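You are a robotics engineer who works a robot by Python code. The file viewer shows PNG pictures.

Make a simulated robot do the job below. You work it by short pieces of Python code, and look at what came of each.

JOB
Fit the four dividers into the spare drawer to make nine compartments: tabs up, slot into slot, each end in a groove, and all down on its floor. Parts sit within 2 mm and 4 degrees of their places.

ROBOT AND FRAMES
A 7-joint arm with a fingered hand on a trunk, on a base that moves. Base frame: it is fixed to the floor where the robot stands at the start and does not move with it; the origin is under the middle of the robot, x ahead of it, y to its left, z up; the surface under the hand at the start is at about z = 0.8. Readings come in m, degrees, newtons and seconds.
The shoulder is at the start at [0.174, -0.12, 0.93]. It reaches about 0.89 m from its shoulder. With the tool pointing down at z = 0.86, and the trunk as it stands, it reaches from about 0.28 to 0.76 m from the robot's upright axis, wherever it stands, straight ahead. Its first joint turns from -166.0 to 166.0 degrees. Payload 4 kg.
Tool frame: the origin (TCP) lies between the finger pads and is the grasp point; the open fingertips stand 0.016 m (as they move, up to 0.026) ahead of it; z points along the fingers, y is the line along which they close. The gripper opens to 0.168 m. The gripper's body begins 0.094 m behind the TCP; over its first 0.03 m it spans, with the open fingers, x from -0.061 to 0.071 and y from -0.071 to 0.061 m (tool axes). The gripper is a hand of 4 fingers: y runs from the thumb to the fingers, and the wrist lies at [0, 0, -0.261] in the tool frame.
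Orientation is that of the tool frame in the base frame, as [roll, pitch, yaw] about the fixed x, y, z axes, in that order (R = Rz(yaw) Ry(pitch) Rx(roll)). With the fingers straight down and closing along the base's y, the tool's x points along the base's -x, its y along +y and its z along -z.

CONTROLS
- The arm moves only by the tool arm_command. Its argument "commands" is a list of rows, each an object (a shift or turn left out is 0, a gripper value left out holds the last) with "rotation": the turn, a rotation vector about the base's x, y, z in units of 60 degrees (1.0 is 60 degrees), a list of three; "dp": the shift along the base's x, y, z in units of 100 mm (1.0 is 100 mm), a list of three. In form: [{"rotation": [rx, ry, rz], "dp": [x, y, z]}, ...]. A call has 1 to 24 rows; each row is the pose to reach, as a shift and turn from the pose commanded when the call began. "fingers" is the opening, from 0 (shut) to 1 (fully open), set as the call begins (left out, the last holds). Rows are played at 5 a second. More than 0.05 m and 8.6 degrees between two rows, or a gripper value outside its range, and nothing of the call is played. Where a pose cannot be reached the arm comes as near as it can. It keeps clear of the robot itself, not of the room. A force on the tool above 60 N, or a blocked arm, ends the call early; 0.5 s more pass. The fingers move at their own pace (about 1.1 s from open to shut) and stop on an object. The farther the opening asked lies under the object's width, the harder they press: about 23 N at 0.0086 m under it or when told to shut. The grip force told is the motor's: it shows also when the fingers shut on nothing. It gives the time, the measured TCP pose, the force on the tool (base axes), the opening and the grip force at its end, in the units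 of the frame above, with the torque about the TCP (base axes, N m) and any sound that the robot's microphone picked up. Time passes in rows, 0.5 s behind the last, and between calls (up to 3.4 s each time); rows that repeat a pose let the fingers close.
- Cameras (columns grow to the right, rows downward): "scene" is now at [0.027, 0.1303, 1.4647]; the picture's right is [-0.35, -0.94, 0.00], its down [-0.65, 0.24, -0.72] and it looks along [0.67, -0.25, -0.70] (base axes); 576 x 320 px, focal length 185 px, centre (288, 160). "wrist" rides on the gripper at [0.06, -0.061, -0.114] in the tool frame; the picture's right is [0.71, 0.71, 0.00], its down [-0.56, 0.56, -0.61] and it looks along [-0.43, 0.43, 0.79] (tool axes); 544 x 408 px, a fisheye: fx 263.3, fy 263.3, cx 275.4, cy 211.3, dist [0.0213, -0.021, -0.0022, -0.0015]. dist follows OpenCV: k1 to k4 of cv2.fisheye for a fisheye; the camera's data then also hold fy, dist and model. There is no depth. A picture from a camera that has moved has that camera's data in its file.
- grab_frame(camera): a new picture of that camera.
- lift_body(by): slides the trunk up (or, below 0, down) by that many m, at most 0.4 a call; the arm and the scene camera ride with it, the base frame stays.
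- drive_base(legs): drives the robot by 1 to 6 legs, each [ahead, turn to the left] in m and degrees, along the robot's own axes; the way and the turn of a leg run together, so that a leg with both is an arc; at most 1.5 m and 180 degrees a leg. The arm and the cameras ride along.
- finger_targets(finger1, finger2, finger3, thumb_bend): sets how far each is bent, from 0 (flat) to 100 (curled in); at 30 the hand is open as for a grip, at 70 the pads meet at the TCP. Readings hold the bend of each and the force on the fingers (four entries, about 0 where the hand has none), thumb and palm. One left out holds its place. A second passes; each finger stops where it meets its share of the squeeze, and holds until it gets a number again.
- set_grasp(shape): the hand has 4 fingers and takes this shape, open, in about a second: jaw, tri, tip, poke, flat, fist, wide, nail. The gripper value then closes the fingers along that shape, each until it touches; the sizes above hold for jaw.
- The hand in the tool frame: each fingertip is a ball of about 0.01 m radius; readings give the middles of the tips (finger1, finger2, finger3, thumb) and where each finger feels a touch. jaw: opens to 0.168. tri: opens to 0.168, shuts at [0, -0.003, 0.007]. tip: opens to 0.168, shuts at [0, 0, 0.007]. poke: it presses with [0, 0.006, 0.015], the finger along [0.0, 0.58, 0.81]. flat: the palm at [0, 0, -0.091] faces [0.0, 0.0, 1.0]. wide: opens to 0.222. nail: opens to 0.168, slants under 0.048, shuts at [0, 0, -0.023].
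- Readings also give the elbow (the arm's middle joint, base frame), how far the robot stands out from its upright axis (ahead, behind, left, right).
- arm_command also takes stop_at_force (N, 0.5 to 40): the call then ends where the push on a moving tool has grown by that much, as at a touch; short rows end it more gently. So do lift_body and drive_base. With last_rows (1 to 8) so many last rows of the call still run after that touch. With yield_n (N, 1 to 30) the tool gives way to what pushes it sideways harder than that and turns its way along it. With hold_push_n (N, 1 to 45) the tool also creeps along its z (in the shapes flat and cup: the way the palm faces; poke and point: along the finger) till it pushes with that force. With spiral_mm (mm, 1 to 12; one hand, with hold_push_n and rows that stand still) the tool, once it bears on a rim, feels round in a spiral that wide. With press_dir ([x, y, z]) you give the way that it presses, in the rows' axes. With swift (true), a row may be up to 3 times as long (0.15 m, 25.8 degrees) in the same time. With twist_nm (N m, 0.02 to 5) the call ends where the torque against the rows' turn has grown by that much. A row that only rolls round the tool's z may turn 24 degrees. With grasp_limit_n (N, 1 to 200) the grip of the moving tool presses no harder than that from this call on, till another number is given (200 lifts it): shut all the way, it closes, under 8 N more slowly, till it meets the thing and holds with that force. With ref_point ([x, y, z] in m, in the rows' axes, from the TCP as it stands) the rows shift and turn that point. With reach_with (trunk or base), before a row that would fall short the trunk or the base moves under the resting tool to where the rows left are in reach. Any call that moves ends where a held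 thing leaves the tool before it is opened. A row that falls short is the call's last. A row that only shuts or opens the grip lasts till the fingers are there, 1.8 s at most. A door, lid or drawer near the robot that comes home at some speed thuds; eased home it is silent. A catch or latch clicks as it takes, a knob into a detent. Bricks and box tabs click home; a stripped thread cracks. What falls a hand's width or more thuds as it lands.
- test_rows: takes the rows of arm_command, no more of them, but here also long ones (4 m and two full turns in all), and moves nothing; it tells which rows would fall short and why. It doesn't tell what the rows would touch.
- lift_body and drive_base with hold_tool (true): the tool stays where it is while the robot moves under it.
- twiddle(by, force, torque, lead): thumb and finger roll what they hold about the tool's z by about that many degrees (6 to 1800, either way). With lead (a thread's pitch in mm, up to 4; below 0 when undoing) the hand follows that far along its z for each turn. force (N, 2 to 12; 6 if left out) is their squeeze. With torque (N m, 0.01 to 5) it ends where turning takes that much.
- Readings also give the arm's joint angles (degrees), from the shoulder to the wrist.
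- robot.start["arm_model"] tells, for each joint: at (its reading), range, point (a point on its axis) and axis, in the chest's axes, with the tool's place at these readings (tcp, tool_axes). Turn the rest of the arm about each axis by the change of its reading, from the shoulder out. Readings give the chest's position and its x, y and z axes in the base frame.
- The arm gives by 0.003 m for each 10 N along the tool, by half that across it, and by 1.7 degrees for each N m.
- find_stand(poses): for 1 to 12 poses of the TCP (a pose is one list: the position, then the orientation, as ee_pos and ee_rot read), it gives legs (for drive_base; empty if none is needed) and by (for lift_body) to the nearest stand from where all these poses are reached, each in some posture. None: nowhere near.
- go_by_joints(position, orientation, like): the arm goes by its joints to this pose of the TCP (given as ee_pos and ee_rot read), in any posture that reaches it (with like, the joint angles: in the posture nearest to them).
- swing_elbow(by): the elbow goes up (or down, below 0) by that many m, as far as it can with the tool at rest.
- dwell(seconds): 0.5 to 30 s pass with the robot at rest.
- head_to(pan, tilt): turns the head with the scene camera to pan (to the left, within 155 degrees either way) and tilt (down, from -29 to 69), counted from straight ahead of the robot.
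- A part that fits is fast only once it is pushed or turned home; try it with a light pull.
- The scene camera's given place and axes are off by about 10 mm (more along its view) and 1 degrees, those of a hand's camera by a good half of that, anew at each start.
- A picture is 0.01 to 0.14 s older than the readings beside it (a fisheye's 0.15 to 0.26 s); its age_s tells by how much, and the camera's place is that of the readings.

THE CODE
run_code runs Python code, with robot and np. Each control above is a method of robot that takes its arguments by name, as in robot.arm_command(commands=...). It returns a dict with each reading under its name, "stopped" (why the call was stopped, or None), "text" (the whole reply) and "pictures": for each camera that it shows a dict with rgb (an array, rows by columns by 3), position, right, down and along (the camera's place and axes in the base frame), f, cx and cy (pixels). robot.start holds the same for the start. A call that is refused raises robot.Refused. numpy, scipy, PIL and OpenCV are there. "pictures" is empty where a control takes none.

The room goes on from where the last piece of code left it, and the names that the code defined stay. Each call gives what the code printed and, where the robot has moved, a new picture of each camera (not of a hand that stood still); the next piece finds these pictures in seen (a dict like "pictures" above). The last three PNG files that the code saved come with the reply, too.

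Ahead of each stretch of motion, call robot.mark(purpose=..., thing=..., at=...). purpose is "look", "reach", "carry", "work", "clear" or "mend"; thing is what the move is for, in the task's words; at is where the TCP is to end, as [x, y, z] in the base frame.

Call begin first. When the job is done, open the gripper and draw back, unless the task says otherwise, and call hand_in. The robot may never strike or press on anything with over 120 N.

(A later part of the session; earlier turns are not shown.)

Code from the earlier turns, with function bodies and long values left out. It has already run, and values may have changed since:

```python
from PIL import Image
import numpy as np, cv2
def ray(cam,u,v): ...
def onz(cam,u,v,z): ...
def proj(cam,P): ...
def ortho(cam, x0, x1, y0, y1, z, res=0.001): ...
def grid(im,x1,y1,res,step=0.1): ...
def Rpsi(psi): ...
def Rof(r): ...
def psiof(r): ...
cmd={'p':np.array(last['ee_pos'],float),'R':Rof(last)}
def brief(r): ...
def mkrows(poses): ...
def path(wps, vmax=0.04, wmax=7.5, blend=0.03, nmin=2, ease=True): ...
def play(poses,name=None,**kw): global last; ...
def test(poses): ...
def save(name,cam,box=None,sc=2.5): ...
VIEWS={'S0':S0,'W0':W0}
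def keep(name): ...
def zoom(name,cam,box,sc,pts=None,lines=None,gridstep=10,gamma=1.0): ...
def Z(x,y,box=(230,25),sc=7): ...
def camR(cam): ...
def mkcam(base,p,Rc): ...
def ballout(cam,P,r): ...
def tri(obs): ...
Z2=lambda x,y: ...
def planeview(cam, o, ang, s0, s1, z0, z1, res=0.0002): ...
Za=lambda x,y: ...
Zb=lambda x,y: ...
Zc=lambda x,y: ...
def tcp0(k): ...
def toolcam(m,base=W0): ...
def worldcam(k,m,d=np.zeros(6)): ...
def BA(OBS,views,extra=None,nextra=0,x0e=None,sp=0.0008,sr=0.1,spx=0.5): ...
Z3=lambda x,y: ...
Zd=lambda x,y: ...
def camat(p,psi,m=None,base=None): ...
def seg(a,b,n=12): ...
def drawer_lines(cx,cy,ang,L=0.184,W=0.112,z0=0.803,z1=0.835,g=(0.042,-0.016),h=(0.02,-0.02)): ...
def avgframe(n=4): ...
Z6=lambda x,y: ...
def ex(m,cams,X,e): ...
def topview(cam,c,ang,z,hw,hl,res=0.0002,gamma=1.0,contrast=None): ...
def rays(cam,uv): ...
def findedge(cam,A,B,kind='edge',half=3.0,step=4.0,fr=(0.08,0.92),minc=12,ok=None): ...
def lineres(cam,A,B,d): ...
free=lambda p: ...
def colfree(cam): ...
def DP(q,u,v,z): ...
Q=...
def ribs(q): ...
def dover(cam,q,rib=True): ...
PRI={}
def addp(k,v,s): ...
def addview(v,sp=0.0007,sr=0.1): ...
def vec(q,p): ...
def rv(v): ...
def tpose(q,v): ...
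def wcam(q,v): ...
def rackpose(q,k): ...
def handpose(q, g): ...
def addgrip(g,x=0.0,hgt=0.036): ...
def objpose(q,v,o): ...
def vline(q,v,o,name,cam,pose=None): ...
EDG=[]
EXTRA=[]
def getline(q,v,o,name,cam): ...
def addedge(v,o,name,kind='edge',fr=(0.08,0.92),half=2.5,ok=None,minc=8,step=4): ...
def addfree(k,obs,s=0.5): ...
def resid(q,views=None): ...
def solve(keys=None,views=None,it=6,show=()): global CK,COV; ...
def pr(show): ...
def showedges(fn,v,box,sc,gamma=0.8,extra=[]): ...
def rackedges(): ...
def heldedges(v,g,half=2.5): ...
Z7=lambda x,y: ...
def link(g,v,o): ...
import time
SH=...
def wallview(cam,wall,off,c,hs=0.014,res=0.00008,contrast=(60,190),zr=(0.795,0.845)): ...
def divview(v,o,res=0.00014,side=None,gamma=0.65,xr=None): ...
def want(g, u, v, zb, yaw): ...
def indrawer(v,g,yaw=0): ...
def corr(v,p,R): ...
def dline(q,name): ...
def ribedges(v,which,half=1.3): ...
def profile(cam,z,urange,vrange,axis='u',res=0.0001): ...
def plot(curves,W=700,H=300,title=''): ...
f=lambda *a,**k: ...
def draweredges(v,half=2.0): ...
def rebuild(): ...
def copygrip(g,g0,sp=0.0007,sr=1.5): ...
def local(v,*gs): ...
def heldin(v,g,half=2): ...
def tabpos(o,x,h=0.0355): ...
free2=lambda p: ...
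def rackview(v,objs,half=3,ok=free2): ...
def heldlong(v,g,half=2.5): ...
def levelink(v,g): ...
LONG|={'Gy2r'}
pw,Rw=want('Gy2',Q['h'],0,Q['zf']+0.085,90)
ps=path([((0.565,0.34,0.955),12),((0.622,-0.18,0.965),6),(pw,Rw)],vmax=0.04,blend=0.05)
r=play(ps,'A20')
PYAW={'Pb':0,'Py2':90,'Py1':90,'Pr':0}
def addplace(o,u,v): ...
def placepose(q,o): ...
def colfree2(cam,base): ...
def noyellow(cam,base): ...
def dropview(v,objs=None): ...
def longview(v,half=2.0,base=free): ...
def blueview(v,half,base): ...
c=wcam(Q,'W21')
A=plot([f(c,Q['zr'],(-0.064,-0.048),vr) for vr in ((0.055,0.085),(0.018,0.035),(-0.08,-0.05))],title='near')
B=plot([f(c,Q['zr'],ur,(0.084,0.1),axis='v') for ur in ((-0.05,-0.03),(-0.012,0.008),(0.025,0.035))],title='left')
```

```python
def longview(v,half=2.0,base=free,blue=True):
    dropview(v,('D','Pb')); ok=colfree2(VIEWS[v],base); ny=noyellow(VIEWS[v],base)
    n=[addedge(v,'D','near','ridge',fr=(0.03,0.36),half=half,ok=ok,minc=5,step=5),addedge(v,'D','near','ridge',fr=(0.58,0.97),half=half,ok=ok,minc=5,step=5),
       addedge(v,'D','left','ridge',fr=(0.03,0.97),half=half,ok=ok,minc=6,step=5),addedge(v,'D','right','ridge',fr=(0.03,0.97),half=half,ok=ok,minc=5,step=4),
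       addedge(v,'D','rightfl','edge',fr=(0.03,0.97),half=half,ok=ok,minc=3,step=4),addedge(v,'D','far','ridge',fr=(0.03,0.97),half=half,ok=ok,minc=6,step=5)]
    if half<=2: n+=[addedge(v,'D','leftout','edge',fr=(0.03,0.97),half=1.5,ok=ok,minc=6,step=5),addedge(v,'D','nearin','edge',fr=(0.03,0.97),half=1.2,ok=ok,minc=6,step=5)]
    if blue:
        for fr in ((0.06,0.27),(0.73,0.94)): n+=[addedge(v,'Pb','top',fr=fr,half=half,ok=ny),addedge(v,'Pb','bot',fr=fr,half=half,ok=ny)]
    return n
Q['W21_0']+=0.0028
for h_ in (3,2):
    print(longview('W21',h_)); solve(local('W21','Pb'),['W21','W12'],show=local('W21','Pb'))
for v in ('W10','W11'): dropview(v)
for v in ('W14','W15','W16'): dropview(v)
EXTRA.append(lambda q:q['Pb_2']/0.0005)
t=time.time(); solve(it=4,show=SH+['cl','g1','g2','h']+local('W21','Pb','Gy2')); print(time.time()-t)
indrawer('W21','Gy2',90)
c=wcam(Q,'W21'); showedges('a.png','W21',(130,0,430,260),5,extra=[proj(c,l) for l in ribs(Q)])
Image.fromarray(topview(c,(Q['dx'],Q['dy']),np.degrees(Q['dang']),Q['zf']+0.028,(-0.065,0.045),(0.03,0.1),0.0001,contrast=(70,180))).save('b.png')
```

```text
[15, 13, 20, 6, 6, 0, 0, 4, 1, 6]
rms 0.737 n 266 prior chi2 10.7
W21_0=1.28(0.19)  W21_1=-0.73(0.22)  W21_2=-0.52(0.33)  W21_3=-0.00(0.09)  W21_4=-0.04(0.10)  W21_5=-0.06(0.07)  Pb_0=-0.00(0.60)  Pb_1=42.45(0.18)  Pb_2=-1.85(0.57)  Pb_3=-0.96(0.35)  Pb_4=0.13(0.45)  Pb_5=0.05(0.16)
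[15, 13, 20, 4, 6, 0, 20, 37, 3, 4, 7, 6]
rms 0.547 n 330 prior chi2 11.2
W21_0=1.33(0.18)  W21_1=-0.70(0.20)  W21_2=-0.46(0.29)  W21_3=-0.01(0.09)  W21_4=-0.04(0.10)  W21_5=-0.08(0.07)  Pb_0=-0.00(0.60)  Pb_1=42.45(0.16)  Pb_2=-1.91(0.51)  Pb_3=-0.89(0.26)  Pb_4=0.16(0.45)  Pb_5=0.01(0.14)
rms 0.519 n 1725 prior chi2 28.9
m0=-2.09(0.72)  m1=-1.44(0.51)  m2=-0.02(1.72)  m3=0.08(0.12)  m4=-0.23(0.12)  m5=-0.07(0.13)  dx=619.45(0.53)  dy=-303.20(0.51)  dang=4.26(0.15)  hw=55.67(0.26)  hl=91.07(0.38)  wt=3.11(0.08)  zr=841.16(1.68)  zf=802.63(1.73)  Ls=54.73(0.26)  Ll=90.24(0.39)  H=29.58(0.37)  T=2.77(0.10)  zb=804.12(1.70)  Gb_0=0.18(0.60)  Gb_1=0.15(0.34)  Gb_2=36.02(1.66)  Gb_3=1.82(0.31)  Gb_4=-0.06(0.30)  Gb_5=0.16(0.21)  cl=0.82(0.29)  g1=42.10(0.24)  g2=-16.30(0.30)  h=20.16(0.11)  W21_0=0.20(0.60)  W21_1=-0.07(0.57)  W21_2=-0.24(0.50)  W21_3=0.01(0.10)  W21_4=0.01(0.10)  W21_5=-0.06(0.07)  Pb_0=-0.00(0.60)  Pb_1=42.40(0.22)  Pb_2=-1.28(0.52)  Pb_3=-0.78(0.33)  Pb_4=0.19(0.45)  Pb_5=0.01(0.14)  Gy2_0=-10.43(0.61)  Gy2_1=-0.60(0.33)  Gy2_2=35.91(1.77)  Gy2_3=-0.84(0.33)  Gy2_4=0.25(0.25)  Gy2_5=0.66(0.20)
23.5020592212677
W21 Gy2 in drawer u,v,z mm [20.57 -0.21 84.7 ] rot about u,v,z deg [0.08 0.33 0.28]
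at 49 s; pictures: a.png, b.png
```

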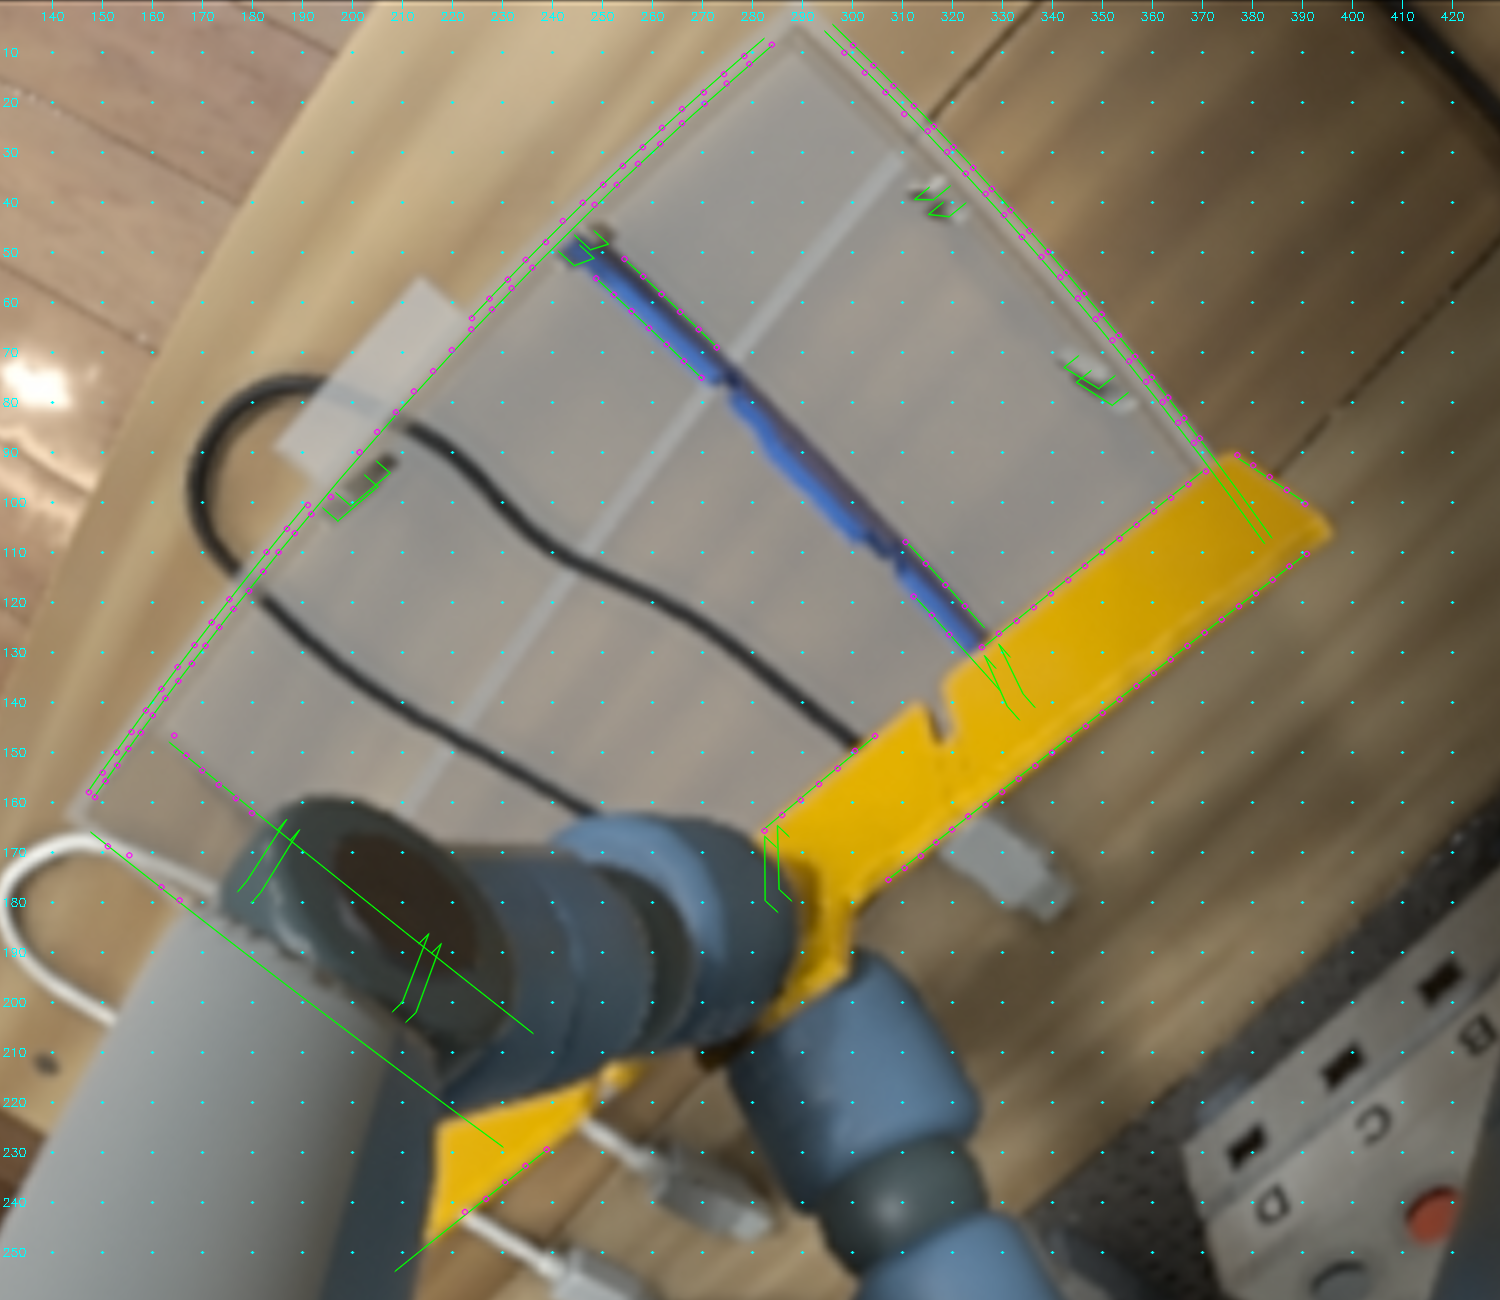

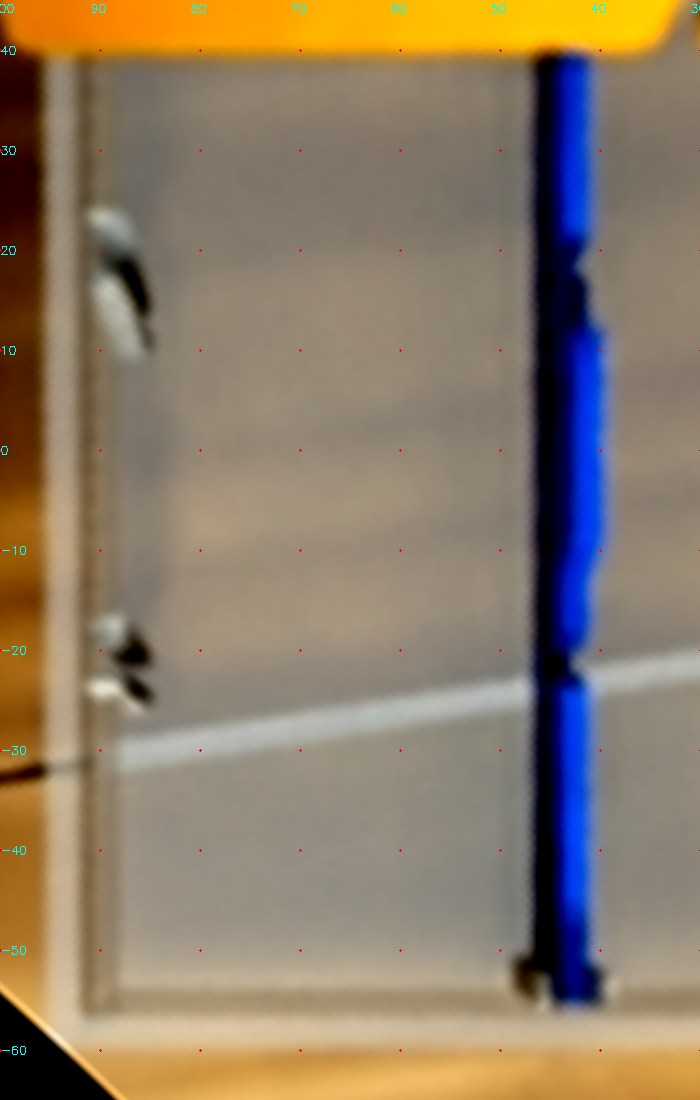

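```python
p,R=corr('W21',*want('Gy2',0.0200,0,Q['zr']+0.003,90)); print(p,cmd['p'])
r=play(path([(p,R)],vmax=0.018),'A21'); print(r['finger forces'])
keep('22'); VIEWS['W22']=avgframe(6); addview('W22')
for h_ in (3,2):
    print(longview('W22',h_)); solve(local('W22'),['W22'],show=local('W22'))
print(heldlong('W22','Gy2',2))
solve(local('W22','Gy2','Gy2r','W18','W21','Pb'),['W18','W20','W21','W22','W12'],show=local('Gy2'))
indrawer('W22','Gy2',90)
c=wcam(Q,'W22'); showedges('a.png','W22',(120,0,420,270),5,extra=[proj(c,l) for l in ribs(Q)])
Image.fromarray(topview(c,(Q['dx'],Q['dy']),np.degrees(Q['dang']),Q['zf']+0.028,(-0.065,0.045),(0.03,0.1),0.0001,contrast=(60,180))).save('b.png')
```

```text
[ 0.63963286 -0.29166639  0.88617172] [ 0.64040755 -0.29187869  0.92934575]
t 49.9 stop None pos [0.6409, -0.2913, 0.8842] psi 4.79 zax [-0.013  -0.0116 -0.9998] F [-0.5, -0.5, -0.3] M [0.02, -0.02, 0.0] gap 0.1061 ff 10.4 q [29.0, -4.1, 40.9, 63.8, 3.4, 75.7, -32.9]
[0.0, 10.2, 0.0, 0.0, 10.3, 0.0]
[16, 15, 24, 9, 5, 26, 1, 2, 3, 7]
rms 0.706 n 139 prior chi2 11.3
W22_0=-0.74(0.13)  W22_1=0.38(0.12)  W22_2=2.07(0.18)  W22_3=0.01(0.08)  W22_4=-0.03(0.09)  W22_5=0.10(0.06)
[17, 15, 23, 9, 6, 26, 24, 42, 1, 2, 8, 7]
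rms 0.604 n 211 prior chi2 10.7
W22_0=-0.60(0.12)  W22_1=0.48(0.11)  W22_2=2.06(0.17)  W22_3=-0.01(0.08)  W22_4=-0.01(0.09)  W22_5=0.09(0.05)
[26, 5, 14, 7, 4]
rms 0.487 n 673 prior chi2 15.8
Gy2_0=-10.42(0.18)  Gy2_1=-0.62(0.29)  Gy2_2=35.94(0.56)  Gy2_3=-0.87(0.19)  Gy2_4=0.23(0.23)  Gy2_5=0.70(0.12)
W22 Gy2 in drawer u,v,z mm [21.14 -0.23 42.26] rot about u,v,z deg [-0.32 -0.01 -0.08]
at 50 s; pictures: scene, wrist, a.png, b.png
```

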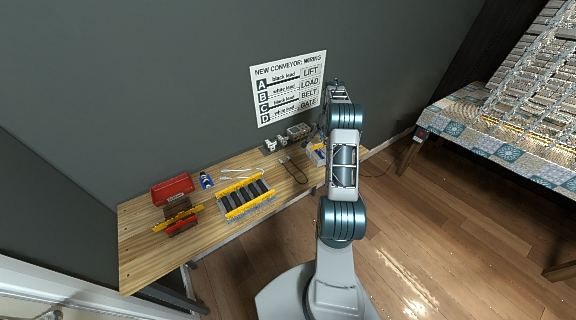

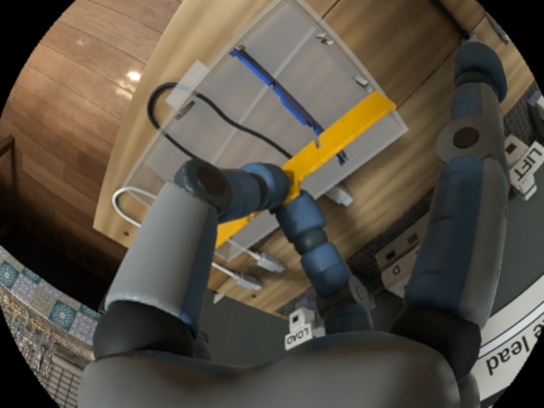

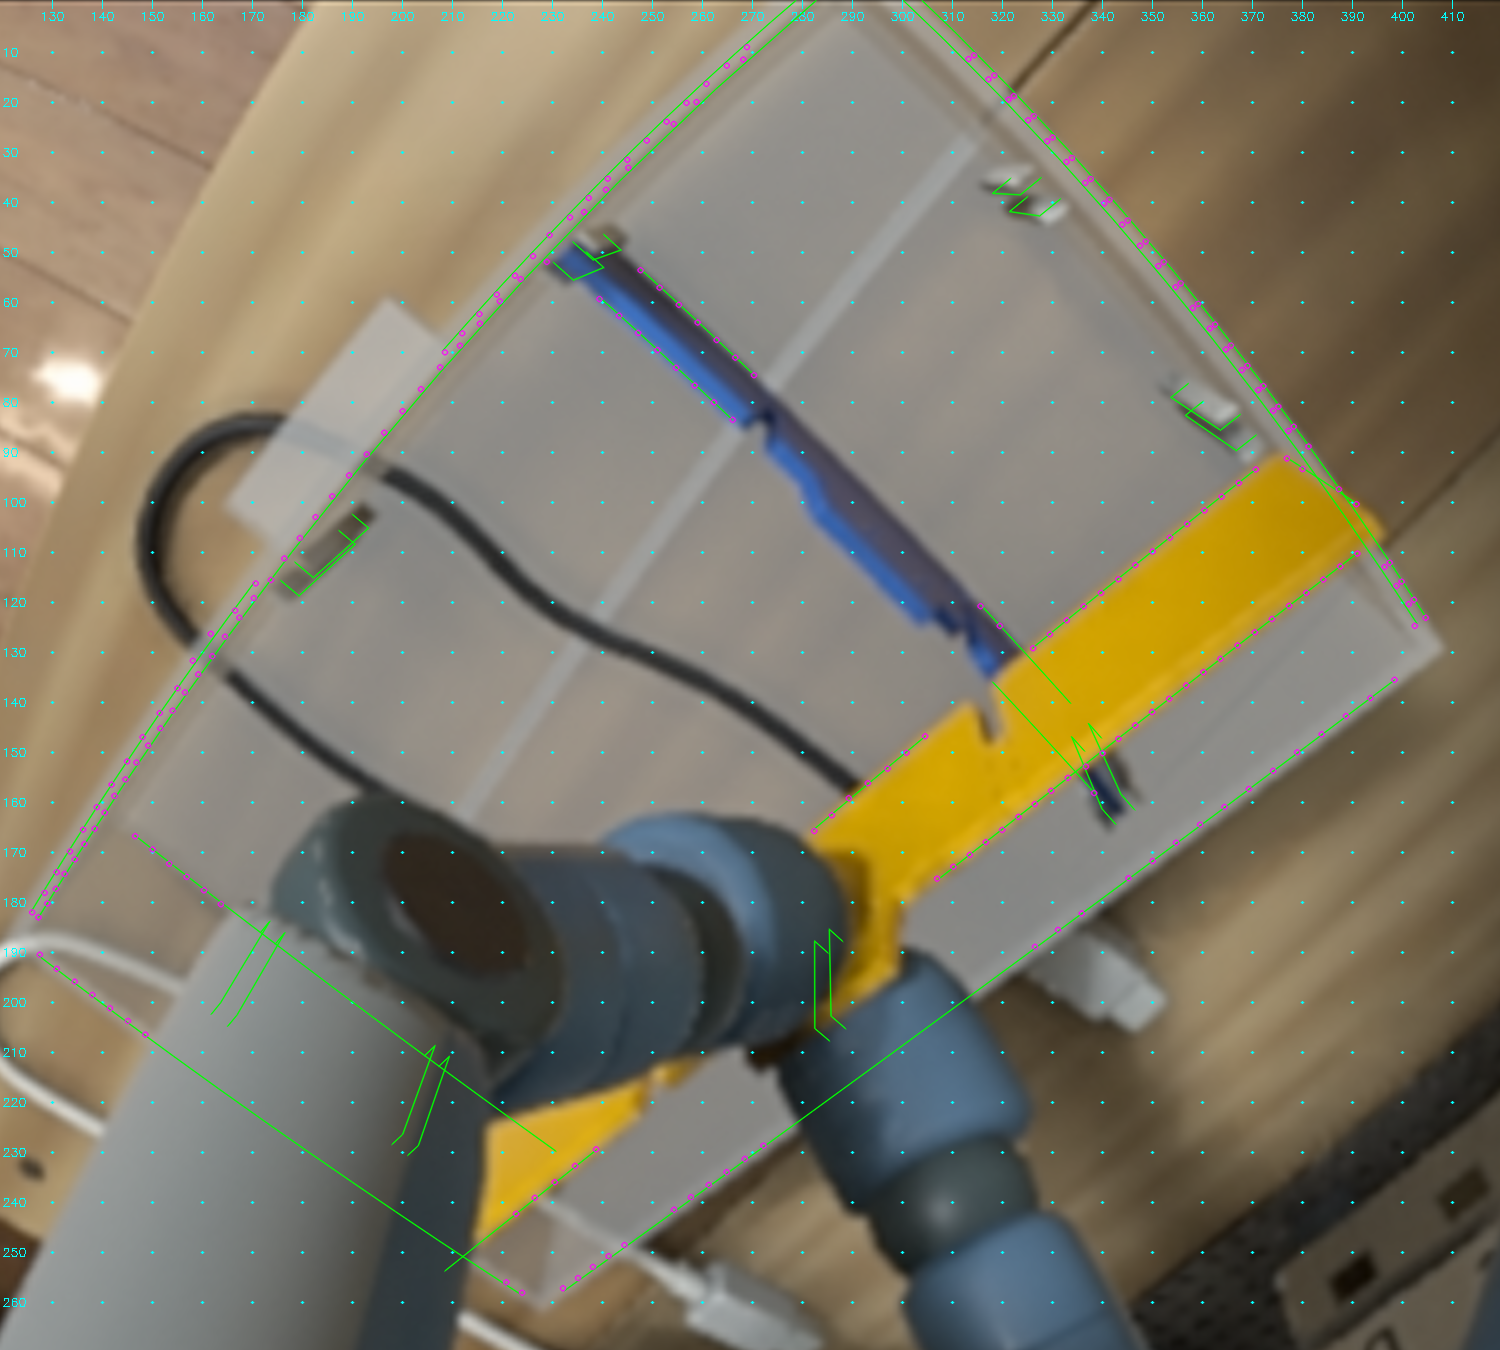

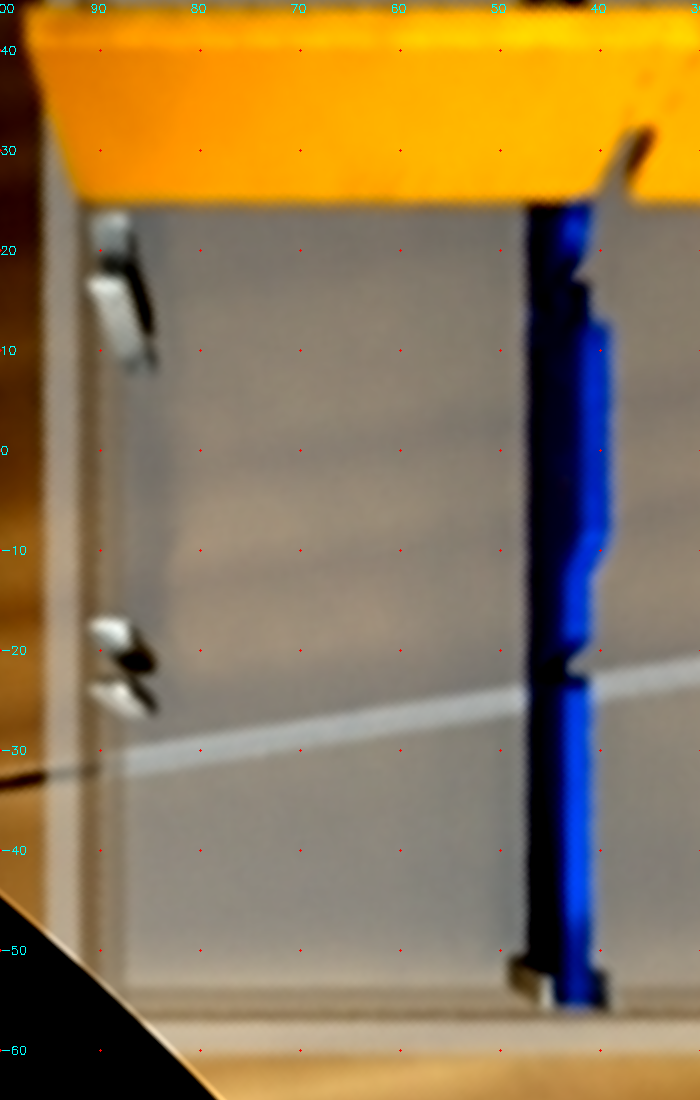

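```python
def lower(v,g,u,vv,zb,yaw,fs,name,guard=3):
    p,R=corr(v,*want(g,u,vv,Q['zf']+zb,yaw)); p0=cmd['p'].copy(); print('shift mm',((p-p0)*1e3).round(2))
    ps=[(np.r_[p0[:2]+(p[:2]-p0[:2])*min(1,f*3),p0[2]+(p[2]-p0[2])*f],R) for f in fs]
    r=play(ps,name,stop_at_force=guard); print(r['finger forces'],r.get('touch')); return r
r=lower('W22','Gy2',0.0199,0.0,0.023,90,(0.15,0.35,0.55,0.75,0.9,1.0),'A22')
keep('23'); VIEWS['W23']=avgframe(6); addview('W23')
for h_ in (3,2):
    print(longview('W23',h_)); solve(local('W23'),['W23'],show=local('W23'))
LONG|={'Gy2b'}; copygrip('Gy2b','Gy2'); print(heldlong('W23','Gy2b',2))
solve(local('W23','Gy2b'),['W23'],show=local('Gy2b'))
indrawer('W23','Gy2b',90); indrawer('W23','Gy2',90)
c=wcam(Q,'W23'); zoom('a.png',c,(200,50,430,280),6.5,gamma=0.8);
```

```text
shift mm [ -1.24  -0.09 -19.2 ]
t 51.5 stop None pos [0.6385, -0.2899, 0.8677] psi 4.90 zax [-0.012  -0.0028 -0.9999] F [-0.9, 0.1, -0.4] M [0.02, -0.01, 0.0] gap 0.1061 ff 9.6 q [29.2, -3.7, 41.5, 66.5, 1.1, 72.5, -31.2]
[0.0, 10.2, 0.0, 0.0, 10.2, 0.1] [None, [-0.0003, 0.0012, 0.0059], None, [0.0006, -0.0023, 0.0058]]
[19, 16, 28, 8, 7, 33, 4, 1, 10, 8]
rms 0.735 n 165 prior chi2 4.4
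W23_0=-0.02(0.10)  W23_1=-0.76(0.08)  W23_2=-0.62(0.16)  W23_3=0.04(0.07)  W23_4=-0.08(0.09)  W23_5=0.13(0.05)
[19, 15, 30, 8, 7, 33, 29, 23, 4, 1, 10, 8]
rms 0.64 n 218 prior chi2 5.4
W23_0=0.07(0.09)  W23_1=-0.71(0.08)  W23_2=-0.59(0.14)  W23_3=0.05(0.07)  W23_4=-0.06(0.09)  W23_5=0.17(0.05)
[26, 5, 14, 7, 5]
rms 0.582 n 281 prior chi2 5.4
Gy2b_0=-10.86(0.40)  Gy2b_1=-0.62(0.20)  Gy2b_2=36.06(0.41)  Gy2b_3=-1.13(0.29)  Gy2b_4=0.76(0.64)  Gy2b_5=0.64(0.32)
W23 Gy2b in drawer u,v,z mm [20.19  0.58 21.88] rot about u,v,z deg [ 0.72 -0.53  0.04]
W23 Gy2 in drawer u,v,z mm [20.02  0.68 22.  ] rot about u,v,z deg [ 0.19 -0.28 -0.01]
at 52 s; pictures: scene, wrist, a.png
```

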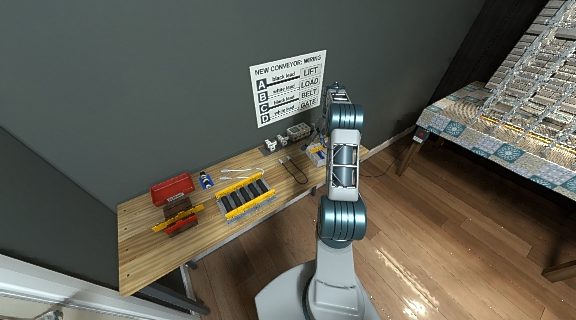

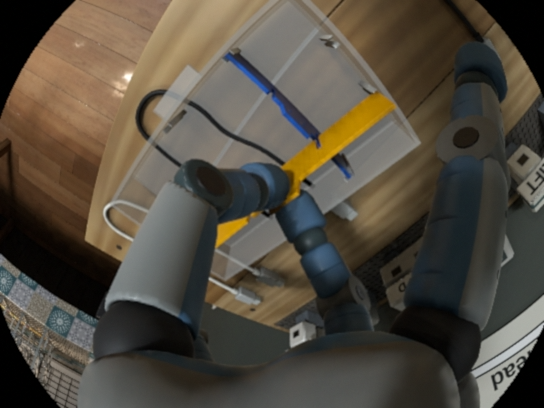

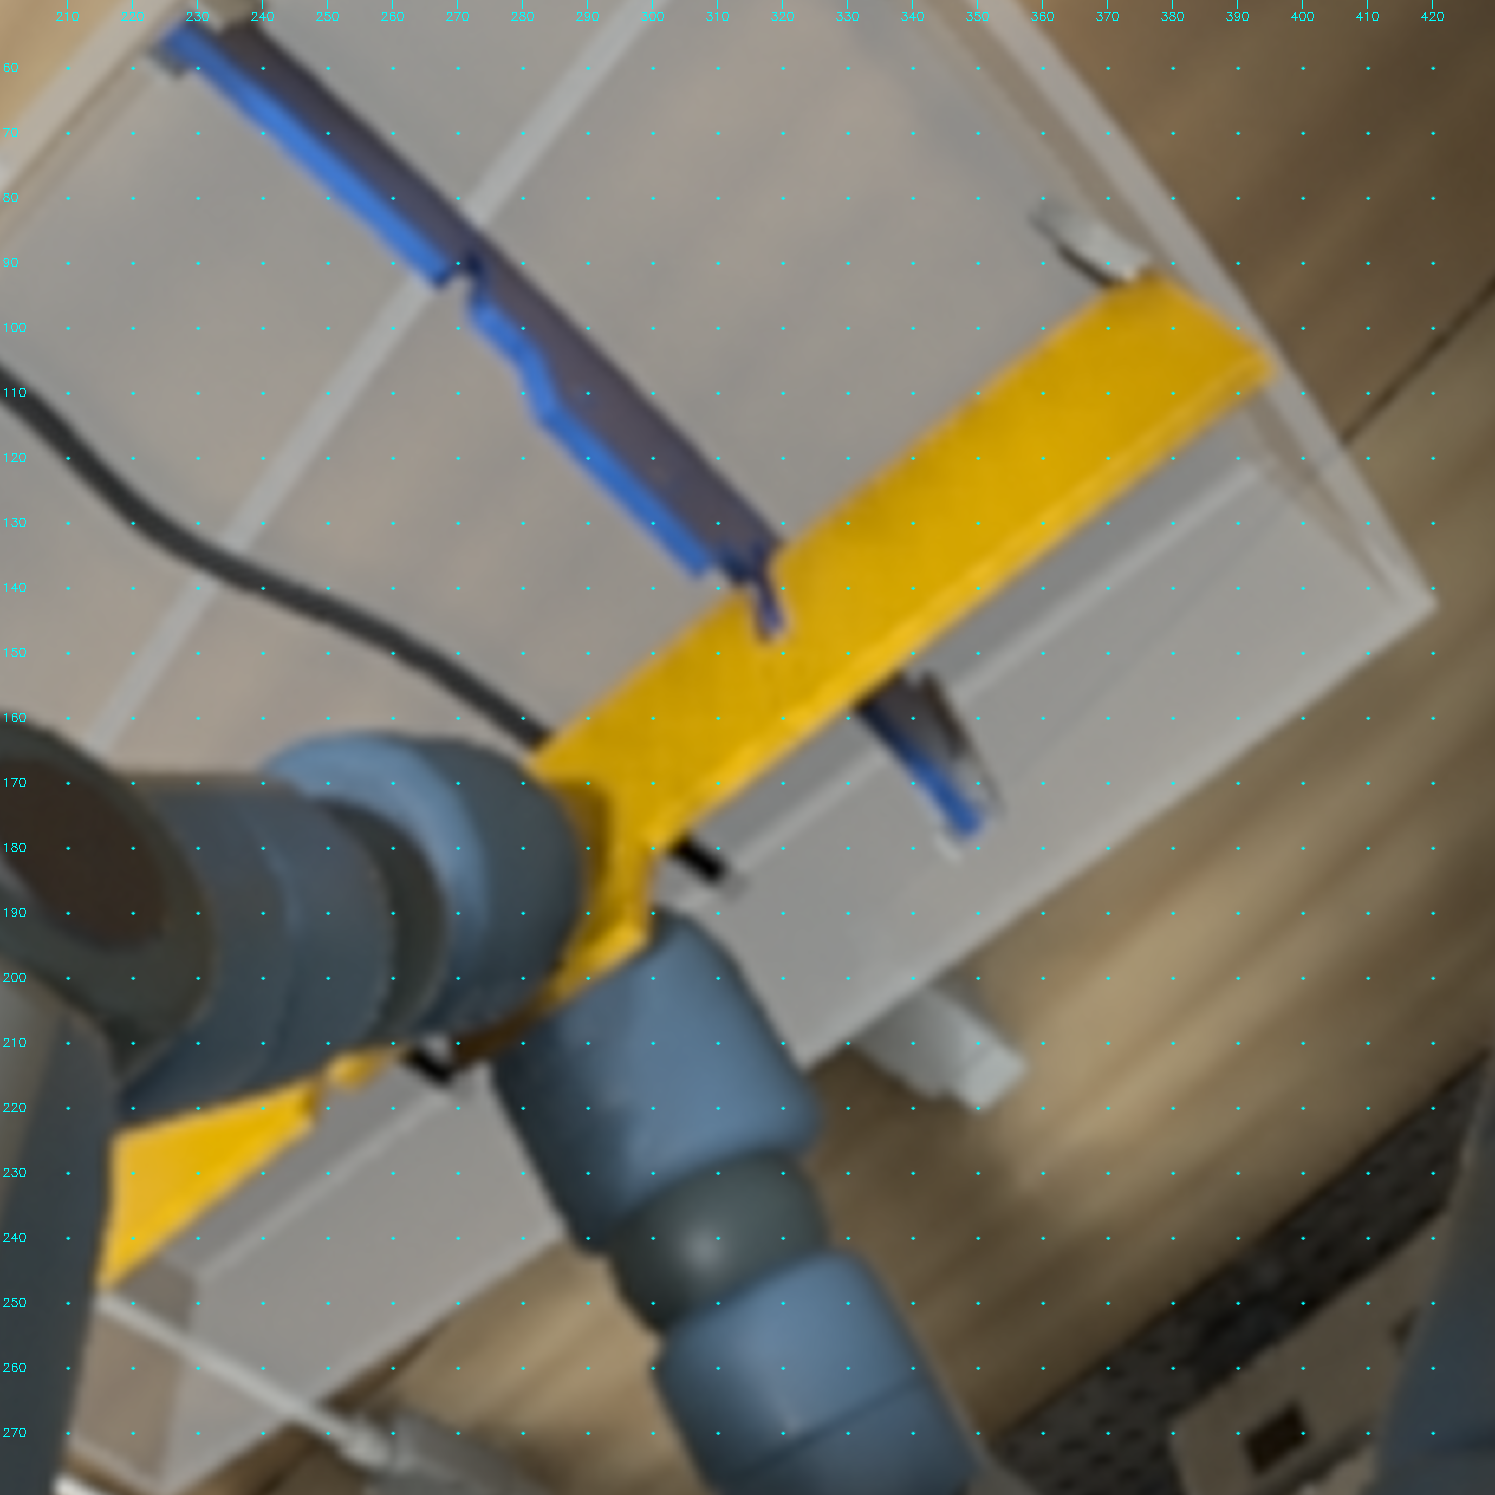

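```python
r=lower('W23','Gy2',0.0200,0.0004,-0.0045,90,(0.14,0.3,0.46,0.6,0.72,0.8,0.86,0.91,0.96,1.0),'A23',guard=3.5)
print(r['fingertips'])
keep('24'); VIEWS['W24']=avgframe(6); addview('W24')
for h_ in (3,2):
    print(longview('W24',h_)); solve(local('W24'),['W24'],show=local('W24'))
LONG|={'Gy2c'}; copygrip('Gy2c','Gy2'); print(heldlong('W24','Gy2c',2))
solve(local('W24','Gy2c'),['W24'],show=local('Gy2c'))
indrawer('W24','Gy2c',90); indrawer('W24','Gy2',90)
c=wcam(Q,'W24'); zoom('a.png',c,(200,50,450,300),6,gamma=0.8);
```

```text
shift mm [  0.18  -0.13 -26.53]
t 54.1 stop stopped in row 10: the force on the tool changed by as much as was asked; the commanded pose now lies on the row's line, as far along as the tool got pos [0.6396, -0.2915, 0.8433] psi 4.80 zax [-1.750e-02  3.000e-04 -9.998e-01] F [0.2, 0.0, 1.3] M [0.0, -0.02, 0.01] gap 0.1061 ff 11.2 q [29.2, -3.6, 43.6, 67.6, 1.1, 69.7, -31.3]
[0.0, 10.9, 0.0, 0.0, 10.9, 0.0] [None, [0.0, 0.0003, 0.0063], None, [0.0002, -0.0018, 0.0066]]
[[0.1201, 0.0002, -0.0092], [-0.0003, 0.0073, 0.0066], [-0.1189, -0.0004, -0.0068], [-0.0004, -0.0086, 0.0054]]
[19, 17, 25, 8, 9, 24, 8, 3, 3, 9]
rms 1.412 n 162 prior chi2 14.8
W24_0=-1.24(0.07)  W24_1=0.35(0.07)  W24_2=-1.75(0.15)  W24_3=0.03(0.07)  W24_4=-0.15(0.09)  W24_5=0.17(0.05)
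[20, 16, 25, 9, 9, 33, 23, 16, 8, 3, 11, 9]
rms 0.772 n 219 prior chi2 14.7
W24_0=-1.29(0.06)  W24_1=0.53(0.05)  W24_2=-1.62(0.12)  W24_3=0.05(0.07)  W24_4=-0.09(0.09)  W24_5=0.20(0.05)
[26, 5, 14, 6, 2]
rms 0.692 n 278 prior chi2 14.7
Gy2c_0=-9.76(0.50)  Gy2c_1=-0.61(0.20)  Gy2c_2=35.84(0.42)  Gy2c_3=-1.49(0.28)  Gy2c_4=0.76(0.87)  Gy2c_5=0.24(0.41)
W24 Gy2c in drawer u,v,z mm [19.74  1.69 -3.1 ] rot about u,v,z deg [ 0.91 -0.54  0.46]
W24 Gy2 in drawer u,v,z mm [19.35  0.69 -3.21] rot about u,v,z deg [0.38 0.07 0.01]
at 54 s; pictures: scene, wrist, a.png
```

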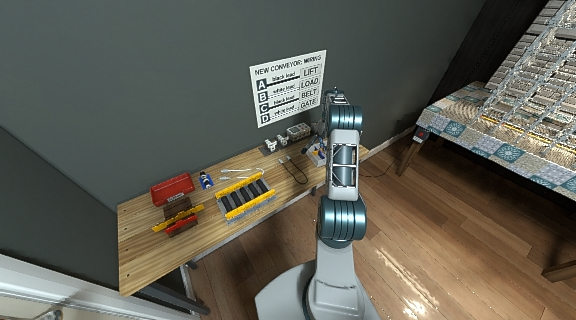

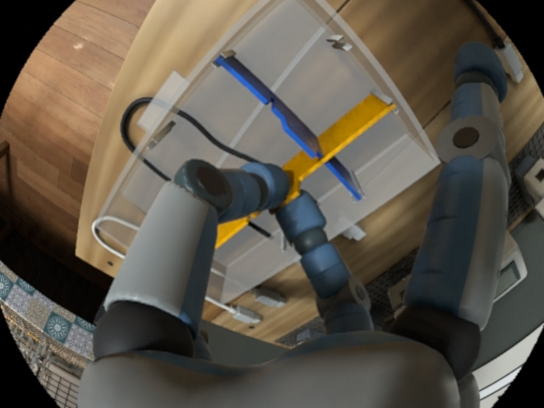

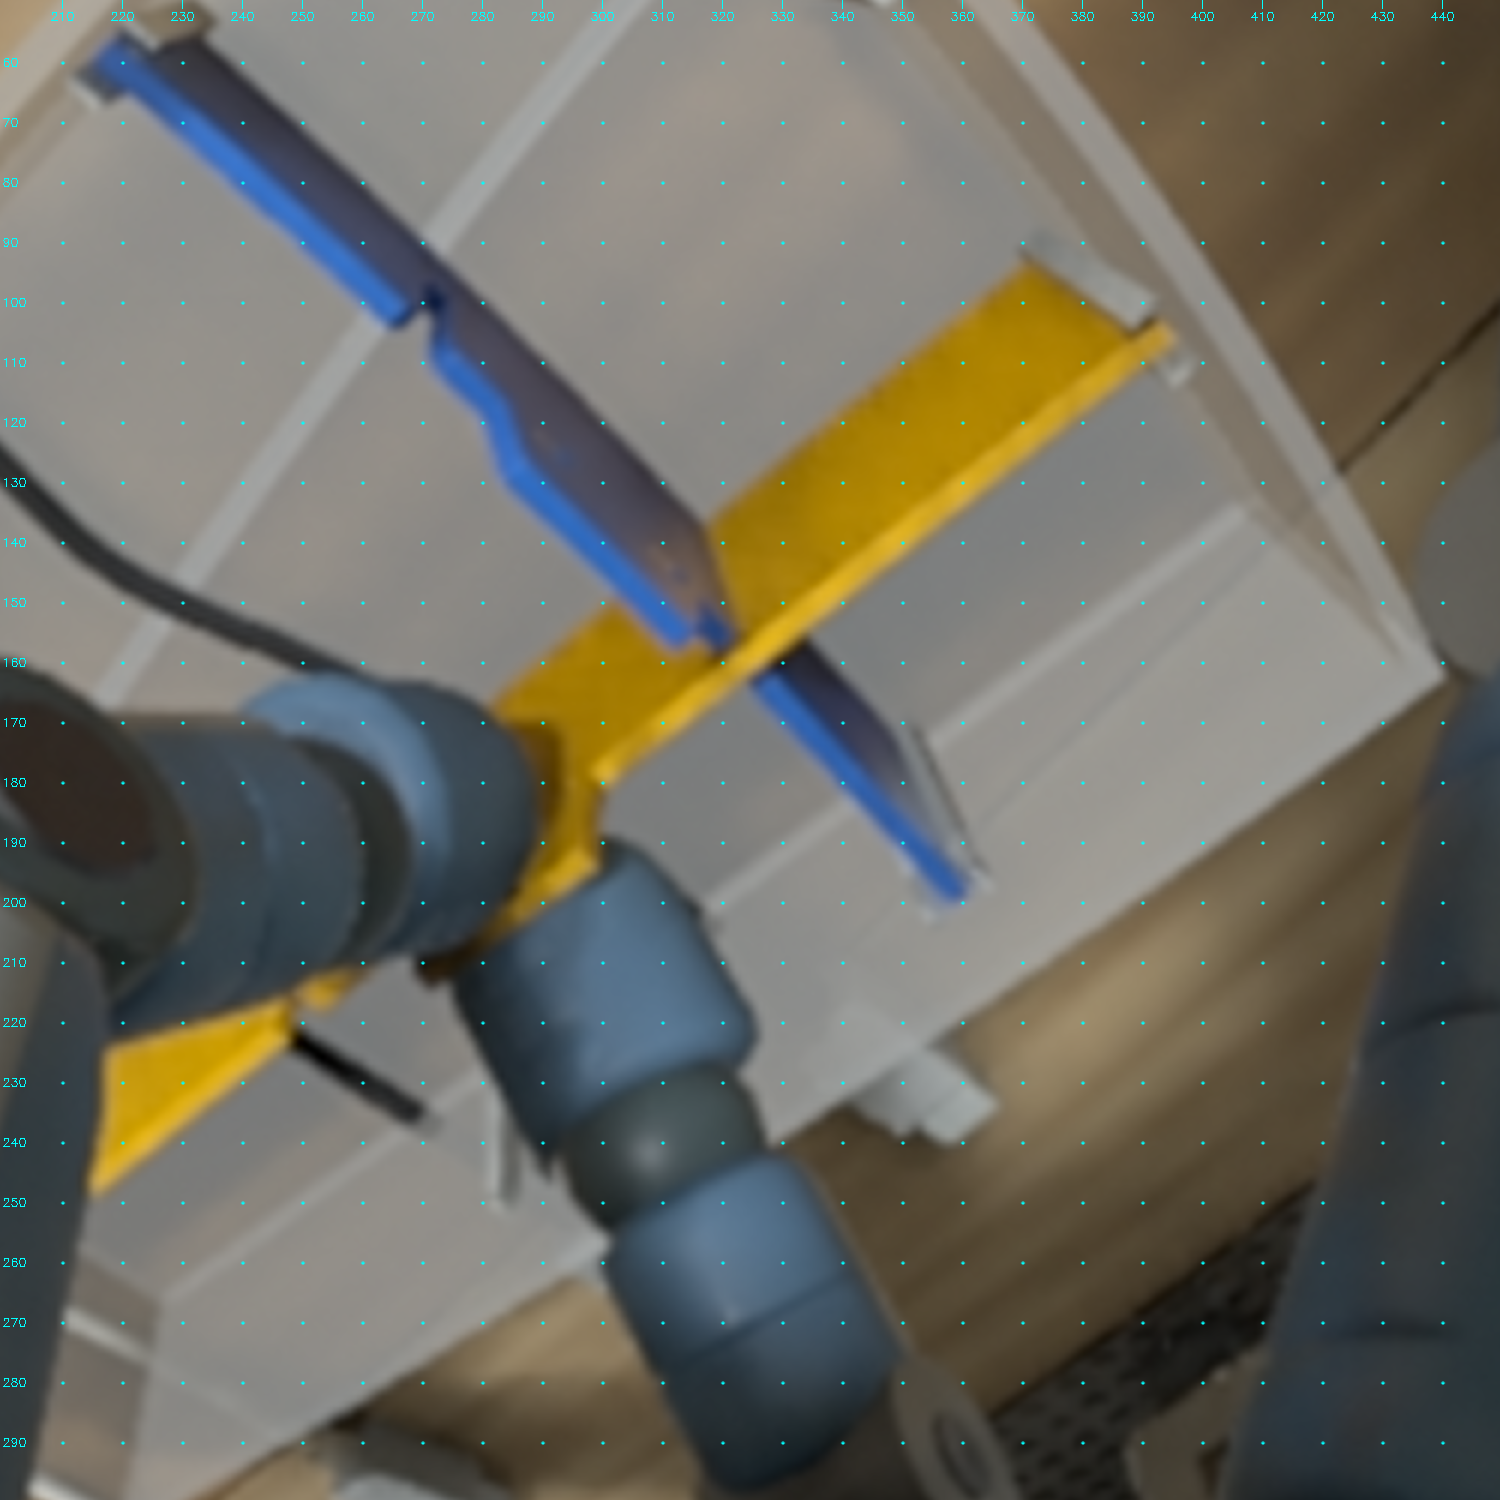

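```python
robot.mark(purpose='clear',thing='far long yellow divider',at=[0.632,-0.27,0.93])
p0=cmd['p'].copy(); R0=cmd['R'].copy()
ps=[(p0,R0)]*5+path([(p0+[0,0,0.028],R0),((0.632,-0.27,0.935),35)],vmax=0.022,blend=0.012)
print(len(ps))
r=play(ps,'A24',fingers=0.08)
print(r['shape'],r['fingertips'],r['bend'])
keep('25'); VIEWS['W25']=avgframe(6); addview('W25')
c=wcam(Q,'W25'); zoom('a.png',c,(100,0,400,260),5,gamma=0.85);
```

```text
13
t 57.9 stop None pos [0.6316, -0.2714, 0.9341] psi 35.10 zax [ 0.0016 -0.0053 -1.    ] F [0.3, 0.6, 0.1] M [-0.02, 0.02, -0.03] gap 0.0123 ff 0.1 q [31.4, -8.5, 34.4, 64.8, 1.1, 80.5, -59.1]
tip [[0.1248, -0.0002, -0.0138], [0.0006, 0.0164, 0.0067], [-0.1244, 0.0002, -0.0116], [0.0002, -0.0163, 0.0072]] [5.0, 67.0, 5.0, 67.0]
at 58 s; pictures: scene, wrist, a.png
```

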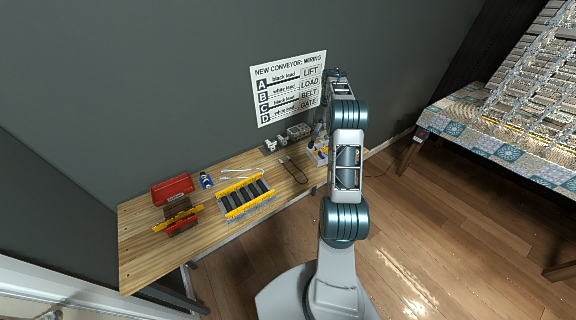

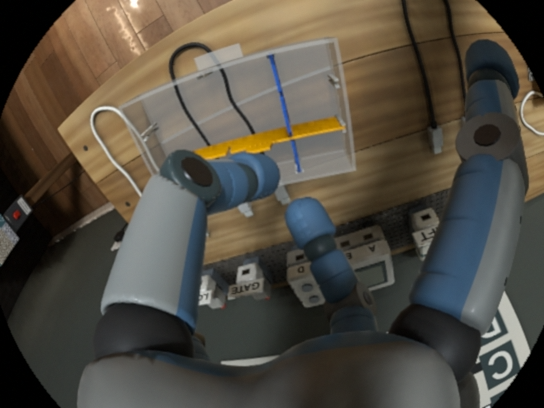

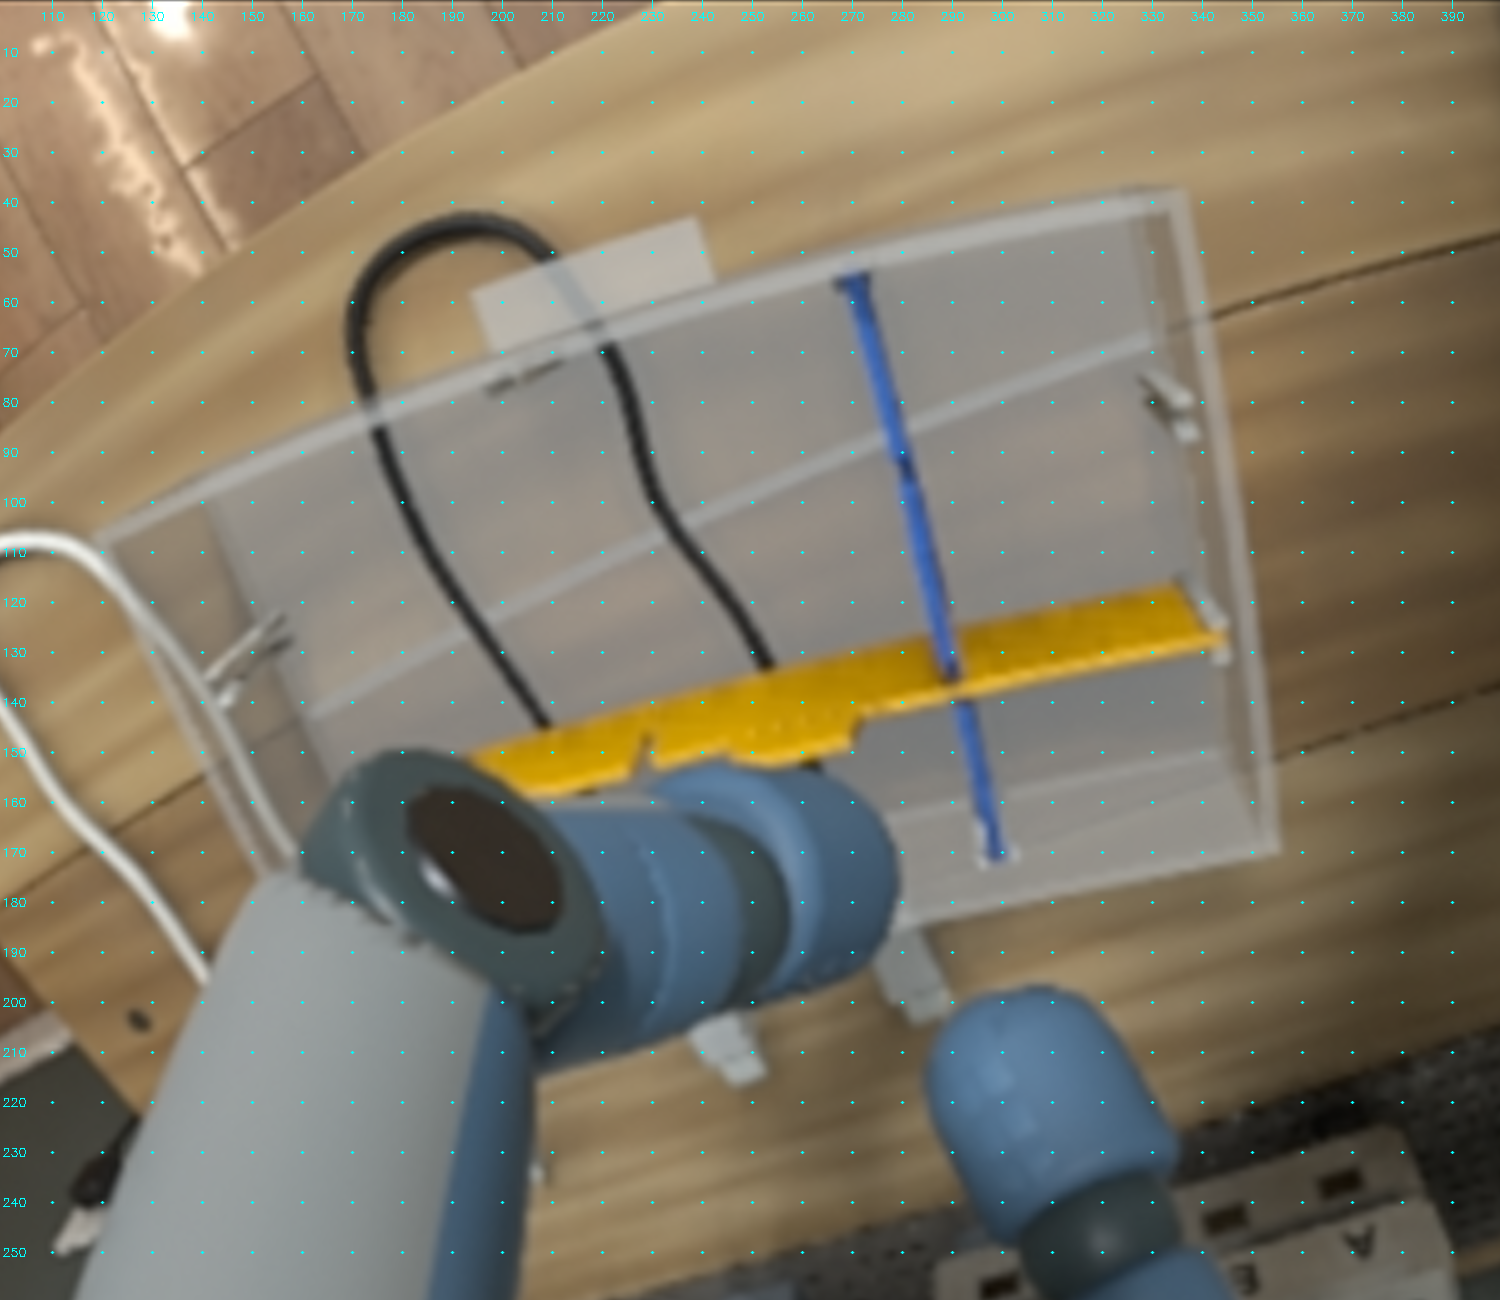

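```python
for k,k0 in (('y1n','y1'),('redn','red')):
    addp(k+'x',Q[k0+'x']+0.001,0.002); addp(k+'y',Q[k0+'y'],0.001); addp(k+'a',Q[k0+'a'],0.01); addp(k+'t',0,np.radians(3))
LONG|={'y1n'}
KN=[k+s for k in ('y1n','redn') for s in 'xyat']
for h_ in (4,2):
    print(rackview('W19',('y1n','redn'),h_,free)); dropview('W18',('y1n','redn'))
    e18=[e_ for e_ in EDG if e_['v']=='W18']; print(rackview('W18',('y1n','redn'),h_,free)); EDG+=e18
    solve(KN+local('W19')+local('W18'),['W19','W18'])
for k in ('y1','y1n','red','redn'): print(k,round(Q[k+'x'],4),round(Q[k+'y'],4),np.degrees([Q[k+'a'],Q[k+'t']]).round(2))
g=tabpos('y1n',-0.010,0.0362); print(g)
a=np.degrees(Q['y1na'])+180
ps=path([((0.59,-0.12,0.96),72),((0.505,0.31,0.945),176),((g[0],g[1],0.905),a),((g[0],g[1],0.872),a)],vmax=0.042,wmax=8.0,blend=0.03)
print(len(ps)); t_=test(ps)
```

```text
[13, 9, 8, 6, 2, 3]
[17, 9, 11, 7, 0, 5]
rms 1.114 n 182 prior chi2 3.2

[13, 9, 8, 5, 2, 3]
[18, 9, 11, 7, 0, 5]
rms 0.474 n 182 prior chi2 2.4

y1 0.4919 0.4025 [13.28 -0.09]
y1n 0.4938 0.4025 [13.15  1.04]
red 0.4586 0.3942 [13.38  0.22]
redn 0.46 0.3949 [13.29  1.67]
[0.49668678 0.39292462 0.84631398]
23
every row is in reach
fingertips at the last pose, as now bent (base frame): [[0.524, 0.272, 0.884], [0.48, 0.389, 0.864], [0.467, 0.514, 0.884], [0.511, 0.397, 0.864]]
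at 58 s; pictures: scene, wrist
```

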